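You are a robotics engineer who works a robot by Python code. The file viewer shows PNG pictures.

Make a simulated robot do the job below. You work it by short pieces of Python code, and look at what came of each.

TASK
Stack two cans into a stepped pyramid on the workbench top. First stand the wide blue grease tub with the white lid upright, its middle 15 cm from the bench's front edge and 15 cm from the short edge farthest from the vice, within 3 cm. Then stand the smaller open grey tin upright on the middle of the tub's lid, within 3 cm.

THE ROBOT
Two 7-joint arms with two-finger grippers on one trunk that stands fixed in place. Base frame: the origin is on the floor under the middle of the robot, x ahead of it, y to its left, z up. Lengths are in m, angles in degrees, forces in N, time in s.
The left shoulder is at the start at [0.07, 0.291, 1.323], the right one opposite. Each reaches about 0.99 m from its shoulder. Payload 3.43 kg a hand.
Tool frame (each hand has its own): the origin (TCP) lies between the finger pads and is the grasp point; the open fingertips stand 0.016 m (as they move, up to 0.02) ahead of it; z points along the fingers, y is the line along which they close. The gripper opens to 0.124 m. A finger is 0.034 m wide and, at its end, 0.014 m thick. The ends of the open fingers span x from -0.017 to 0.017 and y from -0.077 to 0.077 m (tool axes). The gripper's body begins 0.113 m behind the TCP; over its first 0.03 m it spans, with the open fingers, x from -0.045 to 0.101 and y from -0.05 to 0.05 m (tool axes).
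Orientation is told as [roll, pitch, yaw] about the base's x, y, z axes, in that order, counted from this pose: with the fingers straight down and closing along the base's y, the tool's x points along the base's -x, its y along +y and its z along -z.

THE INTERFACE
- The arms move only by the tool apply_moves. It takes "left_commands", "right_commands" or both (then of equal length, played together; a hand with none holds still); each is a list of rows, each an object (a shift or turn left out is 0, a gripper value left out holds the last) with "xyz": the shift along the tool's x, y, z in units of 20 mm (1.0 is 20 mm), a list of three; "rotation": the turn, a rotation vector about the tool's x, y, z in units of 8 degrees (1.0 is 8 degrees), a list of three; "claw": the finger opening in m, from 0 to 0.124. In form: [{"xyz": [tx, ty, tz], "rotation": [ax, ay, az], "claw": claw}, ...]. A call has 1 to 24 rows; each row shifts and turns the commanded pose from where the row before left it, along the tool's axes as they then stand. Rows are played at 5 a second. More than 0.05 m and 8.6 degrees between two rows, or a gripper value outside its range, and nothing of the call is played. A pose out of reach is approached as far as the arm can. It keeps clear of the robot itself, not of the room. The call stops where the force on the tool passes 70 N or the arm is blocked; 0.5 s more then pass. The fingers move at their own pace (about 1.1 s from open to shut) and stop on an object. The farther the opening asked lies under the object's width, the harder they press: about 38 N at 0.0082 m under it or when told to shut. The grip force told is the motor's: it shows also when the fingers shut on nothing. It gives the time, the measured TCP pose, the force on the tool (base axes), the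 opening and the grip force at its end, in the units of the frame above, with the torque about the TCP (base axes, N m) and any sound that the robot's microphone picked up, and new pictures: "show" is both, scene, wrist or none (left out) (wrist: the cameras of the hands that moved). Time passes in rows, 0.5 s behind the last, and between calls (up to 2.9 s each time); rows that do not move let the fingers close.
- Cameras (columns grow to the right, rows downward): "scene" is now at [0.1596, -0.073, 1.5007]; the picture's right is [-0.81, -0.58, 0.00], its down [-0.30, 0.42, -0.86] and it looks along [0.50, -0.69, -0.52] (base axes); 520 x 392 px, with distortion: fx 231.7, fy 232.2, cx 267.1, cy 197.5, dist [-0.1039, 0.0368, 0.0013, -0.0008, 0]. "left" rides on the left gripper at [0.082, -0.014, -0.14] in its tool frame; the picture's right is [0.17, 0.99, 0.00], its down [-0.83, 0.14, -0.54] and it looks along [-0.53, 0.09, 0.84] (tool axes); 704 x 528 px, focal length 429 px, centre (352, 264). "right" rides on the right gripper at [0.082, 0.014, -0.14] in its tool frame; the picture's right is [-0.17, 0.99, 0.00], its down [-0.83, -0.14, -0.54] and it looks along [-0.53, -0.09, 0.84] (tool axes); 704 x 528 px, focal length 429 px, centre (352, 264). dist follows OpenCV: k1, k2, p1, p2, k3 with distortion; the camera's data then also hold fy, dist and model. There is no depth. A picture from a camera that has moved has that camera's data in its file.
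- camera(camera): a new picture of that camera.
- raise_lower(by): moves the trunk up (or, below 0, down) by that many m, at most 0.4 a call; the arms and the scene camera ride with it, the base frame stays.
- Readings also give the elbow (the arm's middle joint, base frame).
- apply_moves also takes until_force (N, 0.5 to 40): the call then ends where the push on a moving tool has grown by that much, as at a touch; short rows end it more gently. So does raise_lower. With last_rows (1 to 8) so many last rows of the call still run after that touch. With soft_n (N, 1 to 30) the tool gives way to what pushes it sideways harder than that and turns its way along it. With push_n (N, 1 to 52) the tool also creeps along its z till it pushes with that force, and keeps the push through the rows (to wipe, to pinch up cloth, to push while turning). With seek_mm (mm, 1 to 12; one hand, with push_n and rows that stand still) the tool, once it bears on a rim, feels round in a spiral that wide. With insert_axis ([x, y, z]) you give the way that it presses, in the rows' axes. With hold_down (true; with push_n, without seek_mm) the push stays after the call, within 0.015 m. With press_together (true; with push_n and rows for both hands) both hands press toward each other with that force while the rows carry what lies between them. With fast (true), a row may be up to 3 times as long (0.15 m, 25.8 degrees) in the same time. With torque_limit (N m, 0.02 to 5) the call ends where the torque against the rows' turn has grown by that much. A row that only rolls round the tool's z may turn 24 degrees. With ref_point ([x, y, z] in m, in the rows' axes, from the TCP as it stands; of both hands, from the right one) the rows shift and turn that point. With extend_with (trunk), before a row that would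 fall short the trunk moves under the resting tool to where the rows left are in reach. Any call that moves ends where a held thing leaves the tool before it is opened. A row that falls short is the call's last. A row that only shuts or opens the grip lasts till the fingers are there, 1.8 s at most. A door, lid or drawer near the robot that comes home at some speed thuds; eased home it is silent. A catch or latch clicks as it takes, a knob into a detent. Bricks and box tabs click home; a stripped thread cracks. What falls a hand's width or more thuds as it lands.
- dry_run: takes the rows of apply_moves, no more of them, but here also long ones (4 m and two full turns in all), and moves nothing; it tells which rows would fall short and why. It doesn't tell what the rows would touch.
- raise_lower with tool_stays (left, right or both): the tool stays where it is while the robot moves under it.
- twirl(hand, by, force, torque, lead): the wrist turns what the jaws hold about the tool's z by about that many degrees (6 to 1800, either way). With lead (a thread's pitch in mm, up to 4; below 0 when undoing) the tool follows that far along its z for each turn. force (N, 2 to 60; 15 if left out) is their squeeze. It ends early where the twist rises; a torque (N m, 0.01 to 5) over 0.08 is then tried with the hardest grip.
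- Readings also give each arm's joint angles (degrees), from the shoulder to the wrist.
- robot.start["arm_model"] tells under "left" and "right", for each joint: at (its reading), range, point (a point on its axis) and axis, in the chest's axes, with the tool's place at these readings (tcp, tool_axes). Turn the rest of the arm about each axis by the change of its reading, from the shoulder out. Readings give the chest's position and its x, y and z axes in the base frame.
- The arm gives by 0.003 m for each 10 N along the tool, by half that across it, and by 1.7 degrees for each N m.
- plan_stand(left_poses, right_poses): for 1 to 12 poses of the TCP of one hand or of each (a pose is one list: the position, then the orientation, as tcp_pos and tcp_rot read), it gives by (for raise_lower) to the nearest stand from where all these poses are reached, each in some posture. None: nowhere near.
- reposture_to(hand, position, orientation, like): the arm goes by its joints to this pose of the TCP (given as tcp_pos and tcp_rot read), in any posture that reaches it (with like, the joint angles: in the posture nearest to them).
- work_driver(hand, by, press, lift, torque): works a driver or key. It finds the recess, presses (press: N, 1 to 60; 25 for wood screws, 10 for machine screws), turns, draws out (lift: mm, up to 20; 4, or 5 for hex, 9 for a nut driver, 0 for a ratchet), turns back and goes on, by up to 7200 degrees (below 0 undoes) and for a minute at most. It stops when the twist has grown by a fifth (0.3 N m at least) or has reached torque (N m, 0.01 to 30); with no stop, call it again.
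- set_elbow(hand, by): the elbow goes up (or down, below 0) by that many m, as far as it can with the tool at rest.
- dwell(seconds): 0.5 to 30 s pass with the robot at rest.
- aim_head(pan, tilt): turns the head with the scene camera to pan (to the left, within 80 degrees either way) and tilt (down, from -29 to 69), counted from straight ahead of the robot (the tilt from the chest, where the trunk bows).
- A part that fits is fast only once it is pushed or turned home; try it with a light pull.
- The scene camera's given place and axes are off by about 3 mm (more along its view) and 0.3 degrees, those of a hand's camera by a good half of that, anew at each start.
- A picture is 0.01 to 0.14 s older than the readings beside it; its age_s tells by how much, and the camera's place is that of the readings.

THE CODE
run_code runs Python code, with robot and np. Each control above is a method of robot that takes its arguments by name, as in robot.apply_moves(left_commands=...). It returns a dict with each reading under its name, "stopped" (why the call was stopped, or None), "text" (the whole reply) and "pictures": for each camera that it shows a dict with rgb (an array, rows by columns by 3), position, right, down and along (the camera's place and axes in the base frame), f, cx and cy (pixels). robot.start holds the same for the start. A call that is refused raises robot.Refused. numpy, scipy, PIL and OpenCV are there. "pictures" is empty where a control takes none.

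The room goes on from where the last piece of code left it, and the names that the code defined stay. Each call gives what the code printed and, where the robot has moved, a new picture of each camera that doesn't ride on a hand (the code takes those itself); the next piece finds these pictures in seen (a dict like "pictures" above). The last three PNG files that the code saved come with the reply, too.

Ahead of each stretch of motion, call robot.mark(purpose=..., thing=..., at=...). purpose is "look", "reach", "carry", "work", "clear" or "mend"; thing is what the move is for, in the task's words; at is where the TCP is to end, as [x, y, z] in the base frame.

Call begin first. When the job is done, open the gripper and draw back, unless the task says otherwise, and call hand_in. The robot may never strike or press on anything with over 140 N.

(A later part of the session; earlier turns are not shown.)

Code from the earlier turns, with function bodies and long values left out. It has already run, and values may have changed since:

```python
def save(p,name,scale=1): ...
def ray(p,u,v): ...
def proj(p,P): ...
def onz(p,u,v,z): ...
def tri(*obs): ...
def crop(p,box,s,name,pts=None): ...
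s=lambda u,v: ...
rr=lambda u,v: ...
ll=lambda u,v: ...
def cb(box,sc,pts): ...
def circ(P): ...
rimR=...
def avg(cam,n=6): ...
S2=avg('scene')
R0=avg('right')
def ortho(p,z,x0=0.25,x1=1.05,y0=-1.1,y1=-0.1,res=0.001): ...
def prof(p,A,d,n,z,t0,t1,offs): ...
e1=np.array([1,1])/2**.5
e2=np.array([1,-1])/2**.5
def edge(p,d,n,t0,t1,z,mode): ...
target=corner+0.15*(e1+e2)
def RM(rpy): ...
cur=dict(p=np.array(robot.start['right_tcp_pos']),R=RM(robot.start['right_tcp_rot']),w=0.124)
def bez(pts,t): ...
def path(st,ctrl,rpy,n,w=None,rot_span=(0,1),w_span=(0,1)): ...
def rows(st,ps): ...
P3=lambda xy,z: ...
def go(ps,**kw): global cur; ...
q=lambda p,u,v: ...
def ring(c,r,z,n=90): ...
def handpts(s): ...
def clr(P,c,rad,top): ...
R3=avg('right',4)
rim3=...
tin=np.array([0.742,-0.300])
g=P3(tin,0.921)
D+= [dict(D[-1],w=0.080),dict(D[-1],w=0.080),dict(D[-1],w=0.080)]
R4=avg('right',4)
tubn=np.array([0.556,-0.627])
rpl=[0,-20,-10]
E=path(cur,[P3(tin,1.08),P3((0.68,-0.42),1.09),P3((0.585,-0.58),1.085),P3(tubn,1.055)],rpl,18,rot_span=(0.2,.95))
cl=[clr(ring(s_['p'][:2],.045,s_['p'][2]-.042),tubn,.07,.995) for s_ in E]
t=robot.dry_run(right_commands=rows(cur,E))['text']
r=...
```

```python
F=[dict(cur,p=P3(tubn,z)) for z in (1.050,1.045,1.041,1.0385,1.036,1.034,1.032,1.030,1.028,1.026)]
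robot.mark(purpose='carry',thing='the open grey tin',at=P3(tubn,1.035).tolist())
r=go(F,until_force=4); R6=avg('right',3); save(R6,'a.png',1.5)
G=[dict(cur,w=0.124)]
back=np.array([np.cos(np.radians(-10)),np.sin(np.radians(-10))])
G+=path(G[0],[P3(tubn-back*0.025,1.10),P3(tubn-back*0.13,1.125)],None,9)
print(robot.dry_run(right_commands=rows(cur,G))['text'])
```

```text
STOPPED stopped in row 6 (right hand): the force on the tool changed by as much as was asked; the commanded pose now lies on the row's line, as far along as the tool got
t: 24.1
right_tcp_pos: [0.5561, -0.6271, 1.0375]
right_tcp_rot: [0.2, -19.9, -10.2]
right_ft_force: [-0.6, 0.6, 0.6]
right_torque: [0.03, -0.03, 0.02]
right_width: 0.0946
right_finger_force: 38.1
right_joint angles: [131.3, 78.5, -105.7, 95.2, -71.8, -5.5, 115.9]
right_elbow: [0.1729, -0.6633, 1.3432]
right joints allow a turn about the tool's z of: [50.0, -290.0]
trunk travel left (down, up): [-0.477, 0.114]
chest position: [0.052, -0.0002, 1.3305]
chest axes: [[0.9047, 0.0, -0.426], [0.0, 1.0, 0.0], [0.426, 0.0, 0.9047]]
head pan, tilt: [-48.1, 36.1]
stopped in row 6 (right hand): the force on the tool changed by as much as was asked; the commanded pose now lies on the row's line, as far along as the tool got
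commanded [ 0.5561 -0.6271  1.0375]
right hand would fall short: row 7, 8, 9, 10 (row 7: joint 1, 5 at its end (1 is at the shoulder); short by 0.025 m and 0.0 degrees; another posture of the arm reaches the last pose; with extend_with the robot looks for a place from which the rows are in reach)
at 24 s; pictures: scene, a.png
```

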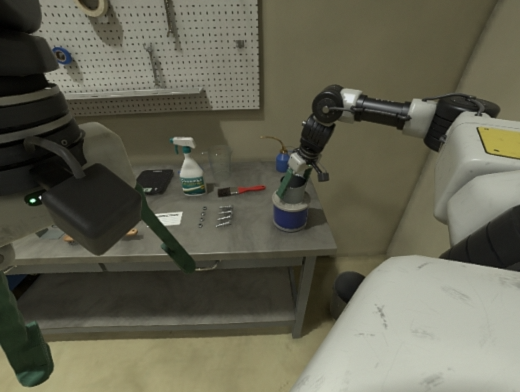

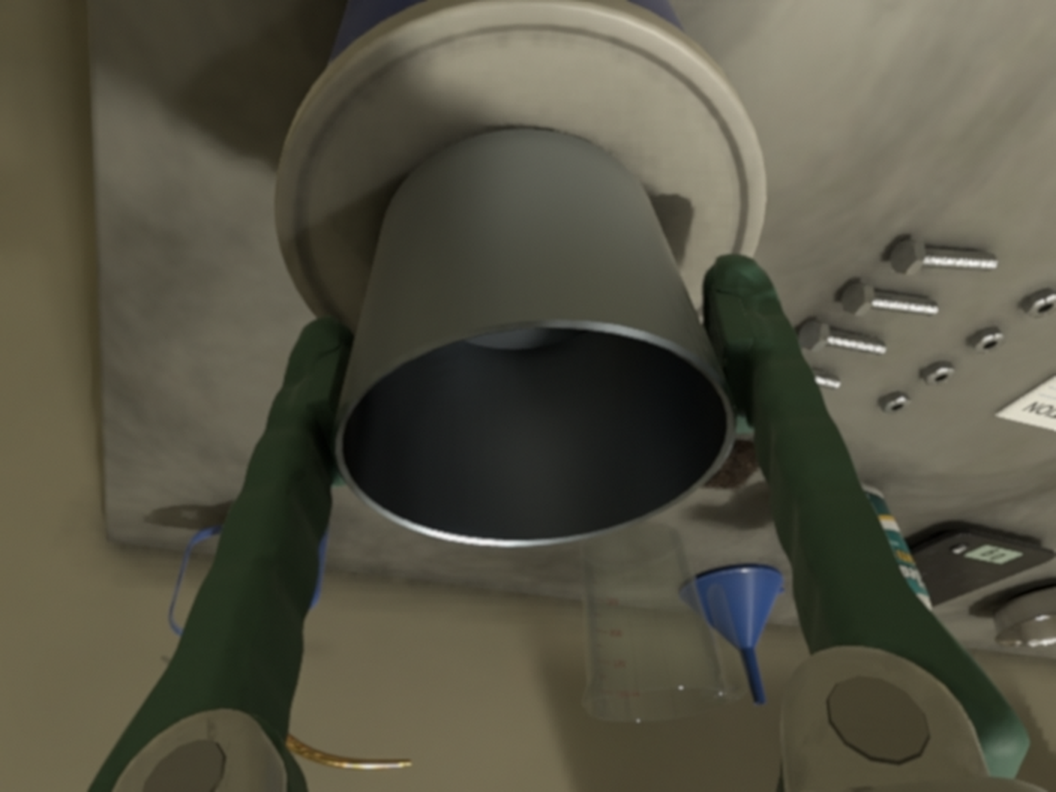

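```python
opts={}
for nm,(d1,z1,d2,z2,ro) in dict(a=(0.06,1.055,0.14,1.06,None),b=(0.05,1.07,0.14,1.09,[0,-35,-10]),c=(0.05,1.07,0.14,1.11,[0,-5,-10]),d=(0.06,1.05,0.14,1.045,None),e=(0.05,1.07,0.14,1.12,[0,-45,-10]),f=(0.05,1.07,0.14,1.09,[0,-10,-10])).items():
    G=[dict(cur,w=0.124)]
    G+=path(G[0],[P3(tubn-back*d1,z1),P3(tubn-back*d2,z2)],ro,9,rot_span=(0.1,1))
    opts[nm]=G
    print(nm,robot.dry_run(right_commands=rows(cur,G))['text'],np.round([clr(handpts(s_),tubn,.046,1.064) for s_ in G],3))
```

```text
a every row is in reach [0.016 0.016 0.016 0.017 0.025 0.039 0.055 0.071 0.082 0.086]
b every row is in reach [0.016 0.016 0.016 0.017 0.024 0.037 0.054 0.07  0.082 0.086]
c right hand would fall short: row 7, 8, 9, 10 (row 7: joint 1, 5 at its end (1 is at the shoulder); short by 0.023 m and 2.0 degrees; another posture of the arm reaches the last pose; with extend_with the robot looks for a place from which the rows are in reach) [0.016 0.016 0.016 0.017 0.025 0.04  0.059 0.076 0.089 0.094]
d every row is in reach [0.016 0.016 0.016 0.017 0.025 0.039 0.056 0.071 0.082 0.086]
e every row is in reach [0.016 0.016 0.016 0.017 0.024 0.04  0.061 0.08  0.094 0.099]
f right hand would fall short: row 7, 8, 9, 10 (row 7: joint 1, 5 at its end (1 is at the shoulder); short by 0.017 m and 1.0 degrees; another posture of the arm reaches the last pose; with extend_with the robot looks for a place from which the rows are in reach) [0.016 0.016 0.016 0.017 0.025 0.039 0.056 0.073 0.085 0.089]
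at 24 s; pictures: scene
```

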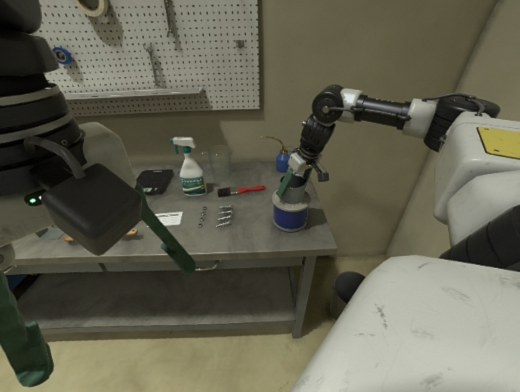

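```python
G=[dict(cur,w=0.124)]
G+=path(G[0],[P3(tubn-back*0.06,1.055),P3(tubn-back*0.16,1.06)],None,9)
if 'every row' not in robot.dry_run(right_commands=rows(cur,G))['text']: G=opts['a']
robot.mark(purpose='clear',thing='the open grey tin',at=G[-1]['p'].tolist())
r=go(G); R7=avg('right',4); S7=avg('scene',4)
pts=[(ring(target,.064,.88),(255,0,0)),(ring(tubn,.069,.995),(255,255,0)),(ring(tubn,.045,1.0625),(0,255,0))]
crop(R7,(0,0,704,528),2,'a.png',pts); crop(S7,(130,120,350,280),6,'b.png',pts); crop(S2,(130,120,350,280),6,'c.png')
```

```text
t: 27.0
right_tcp_pos: [0.396, -0.5983, 1.0595]
right_tcp_rot: [0.3, -19.9, -10.1]
right_ft_force: [-0.5, -0.8, 0.3]
right_torque: [-0.04, -0.01, -0.02]
right_width: 0.1236
right_finger_force: 0.0
right_joint angles: [125.7, 100.6, -89.4, 125.5, -83.4, -6.4, 124.2]
right_elbow: [0.0307, -0.6759, 1.3163]
right joints allow a turn about the tool's z of: [40.0, -290.0]
trunk travel left (down, up): [-0.477, 0.114]
chest position: [0.052, -0.0002, 1.3308]
chest axes: [[0.9049, 0.0, -0.4257], [0.0001, 1.0, 0.0], [0.4257, 0.0, 0.9049]]
head pan, tilt: [-48.1, 36.1]
commanded [ 0.3984 -0.5992  1.06  ]
at 27 s; pictures: scene, a.png, b.png, c.png
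```

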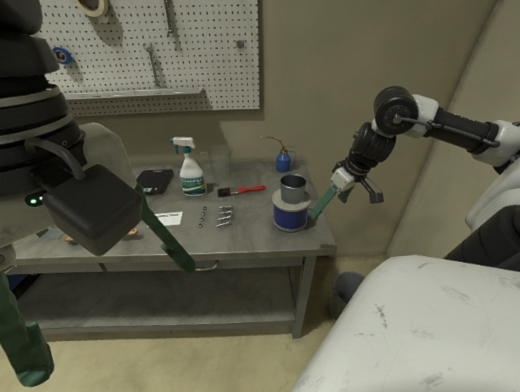

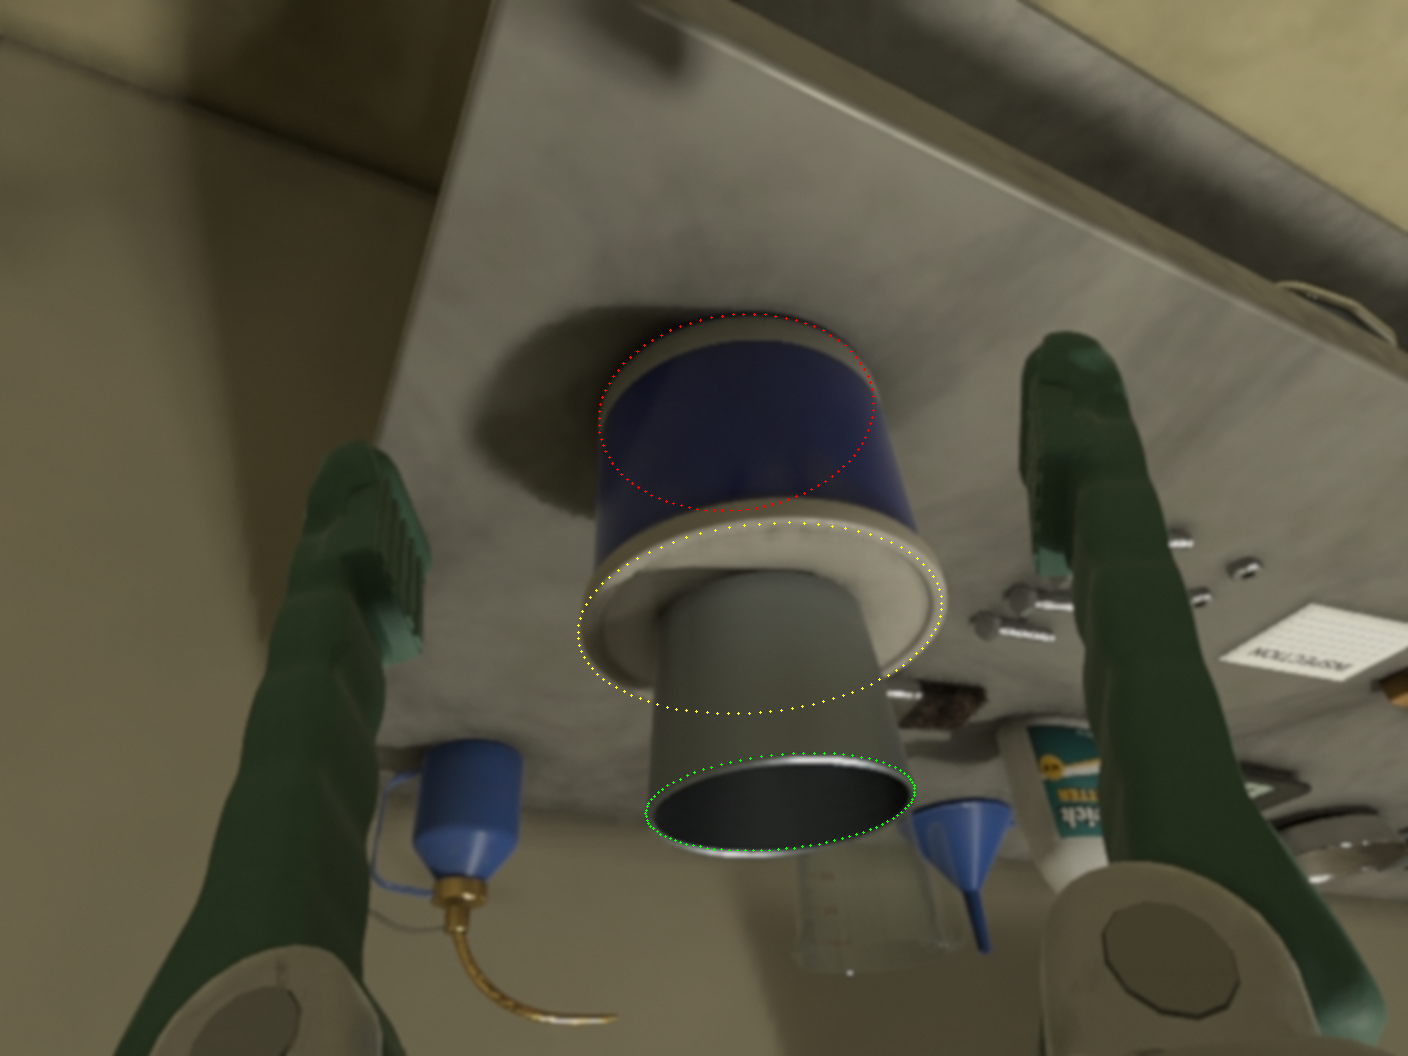

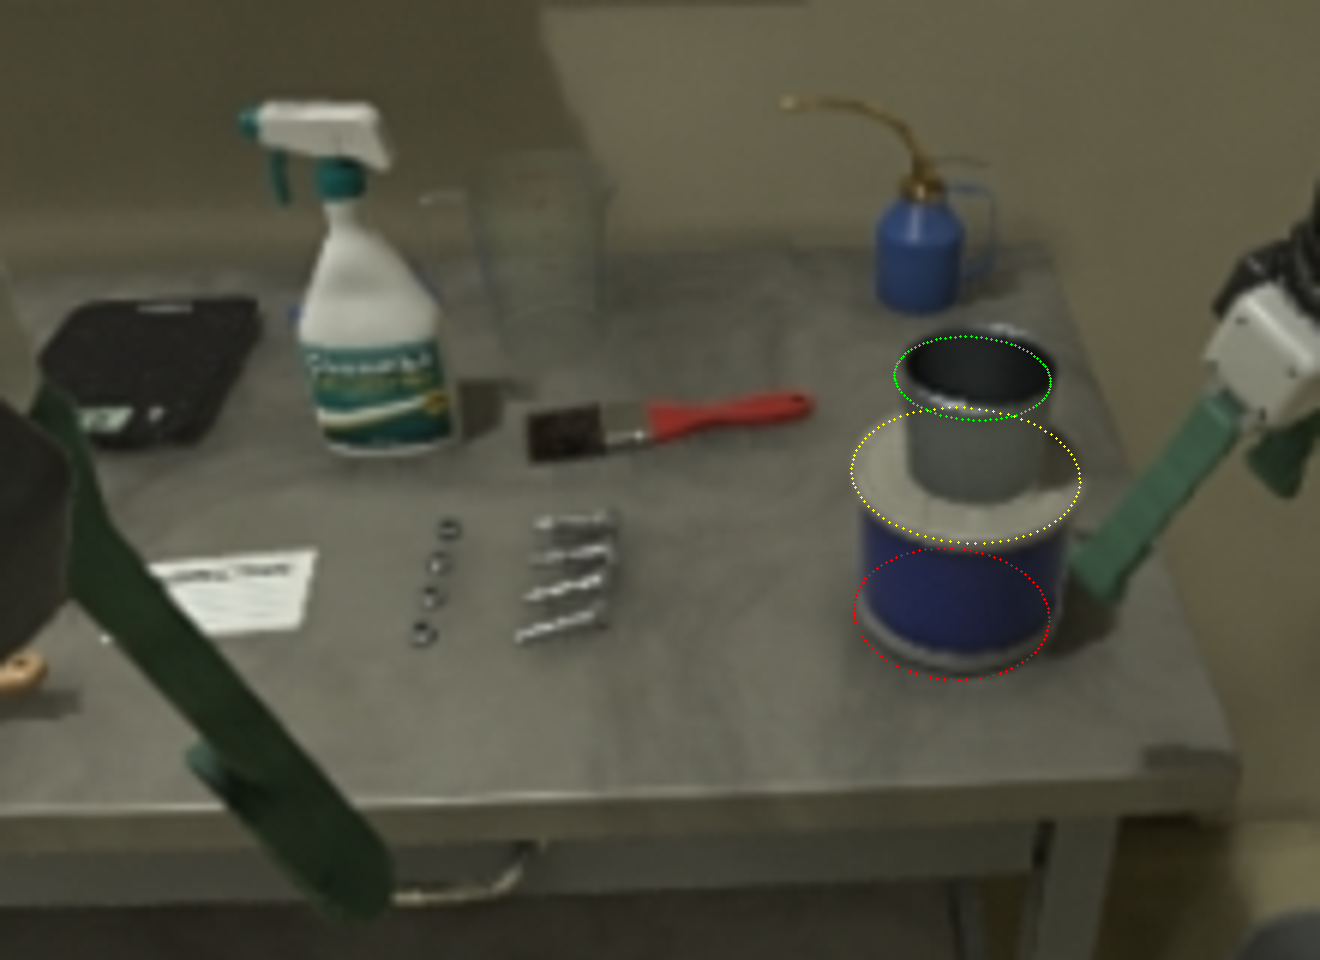

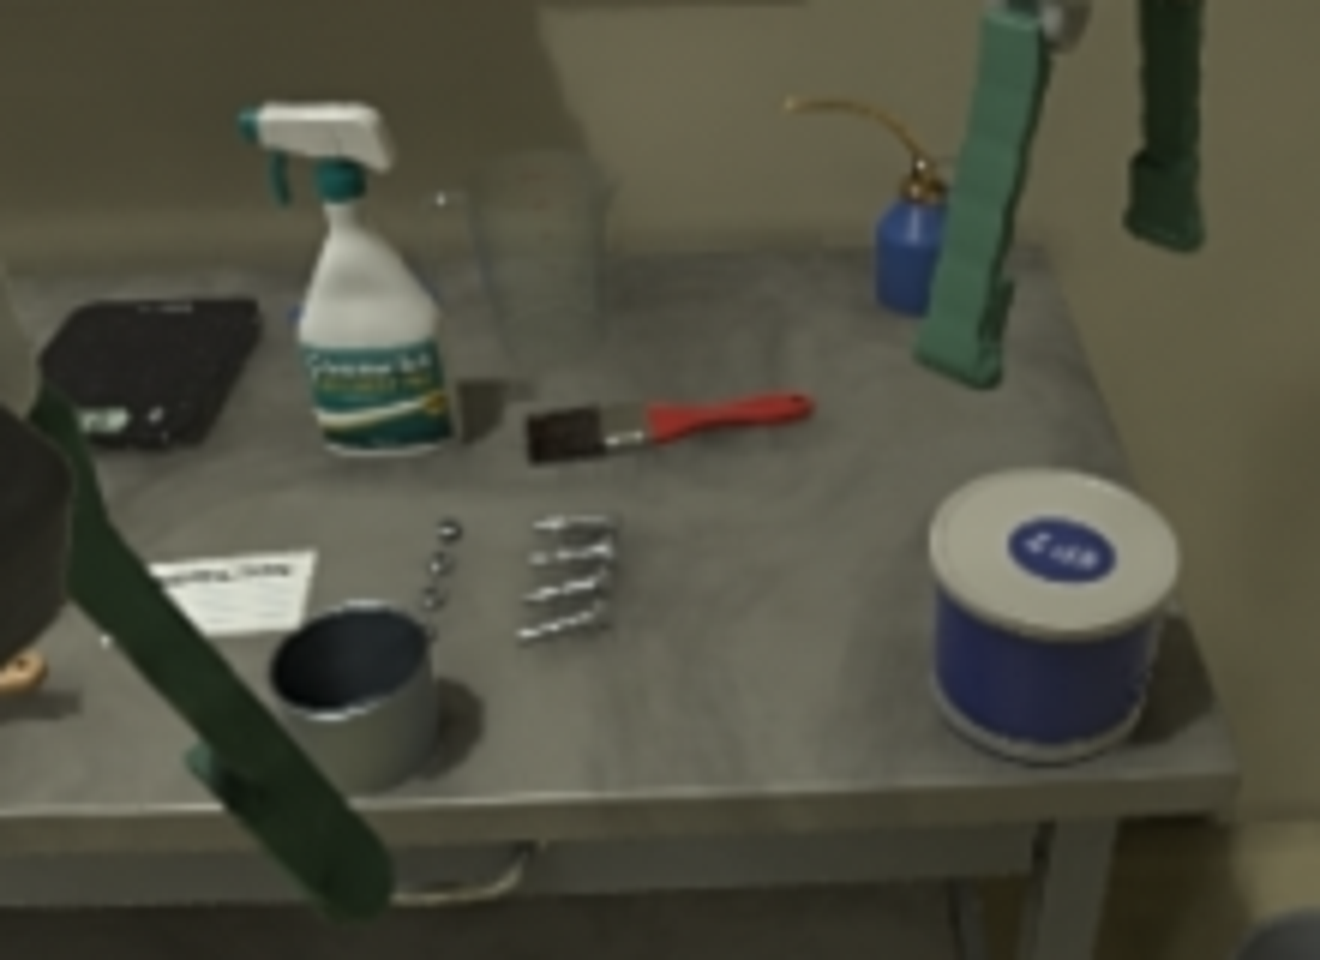

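```python
f_=np.array([onz(R7,*k,.88)[:2] for k in cb((0,0),2,[(700,30),(850,110),(1000,186),(1180,272)])])
s_=np.array([onz(R7,*k,.88)[:2] for k in cb((0,0),2,[(490,10),(440,190),(385,410)])])
lid=circ([onz(R6,*k,.995) for k in [((a+.5)/1.5-.5,(b+.5)/1.5-.5) for a,b in [(276,205),(300,290),(300,120),(400,22),(520,0),(640,14),(740,105),(766,185),(757,250)]]])
rim=circ([onz(R7,*k,1.0635) for k in cb((0,0),2,[(647,812),(700,772),(800,755),(880,762),(916,790),(870,833),(760,857),(680,846)])])
print(lid,rim)
print('front',((lid[0]-f_)@e2).mean(),'side',((lid[0]-s_)@e1).mean(),'tin off',np.linalg.norm(rim[0]-lid[0]))
```

```text
(array([ 0.5541, -0.6239]), np.float64(0.06802009955203728), np.float64(0.000776849199324442)) (array([ 0.5572, -0.6272]), np.float64(0.04636605291529714), np.float64(0.0025578784421855585))
front 0.14113365359288843 side 0.14884644715169545 tin off 0.004518393957610059
at 27 s; pictures: none, as the robot has not moved
```

Request:
hand_in()

```text
Handed in.
```

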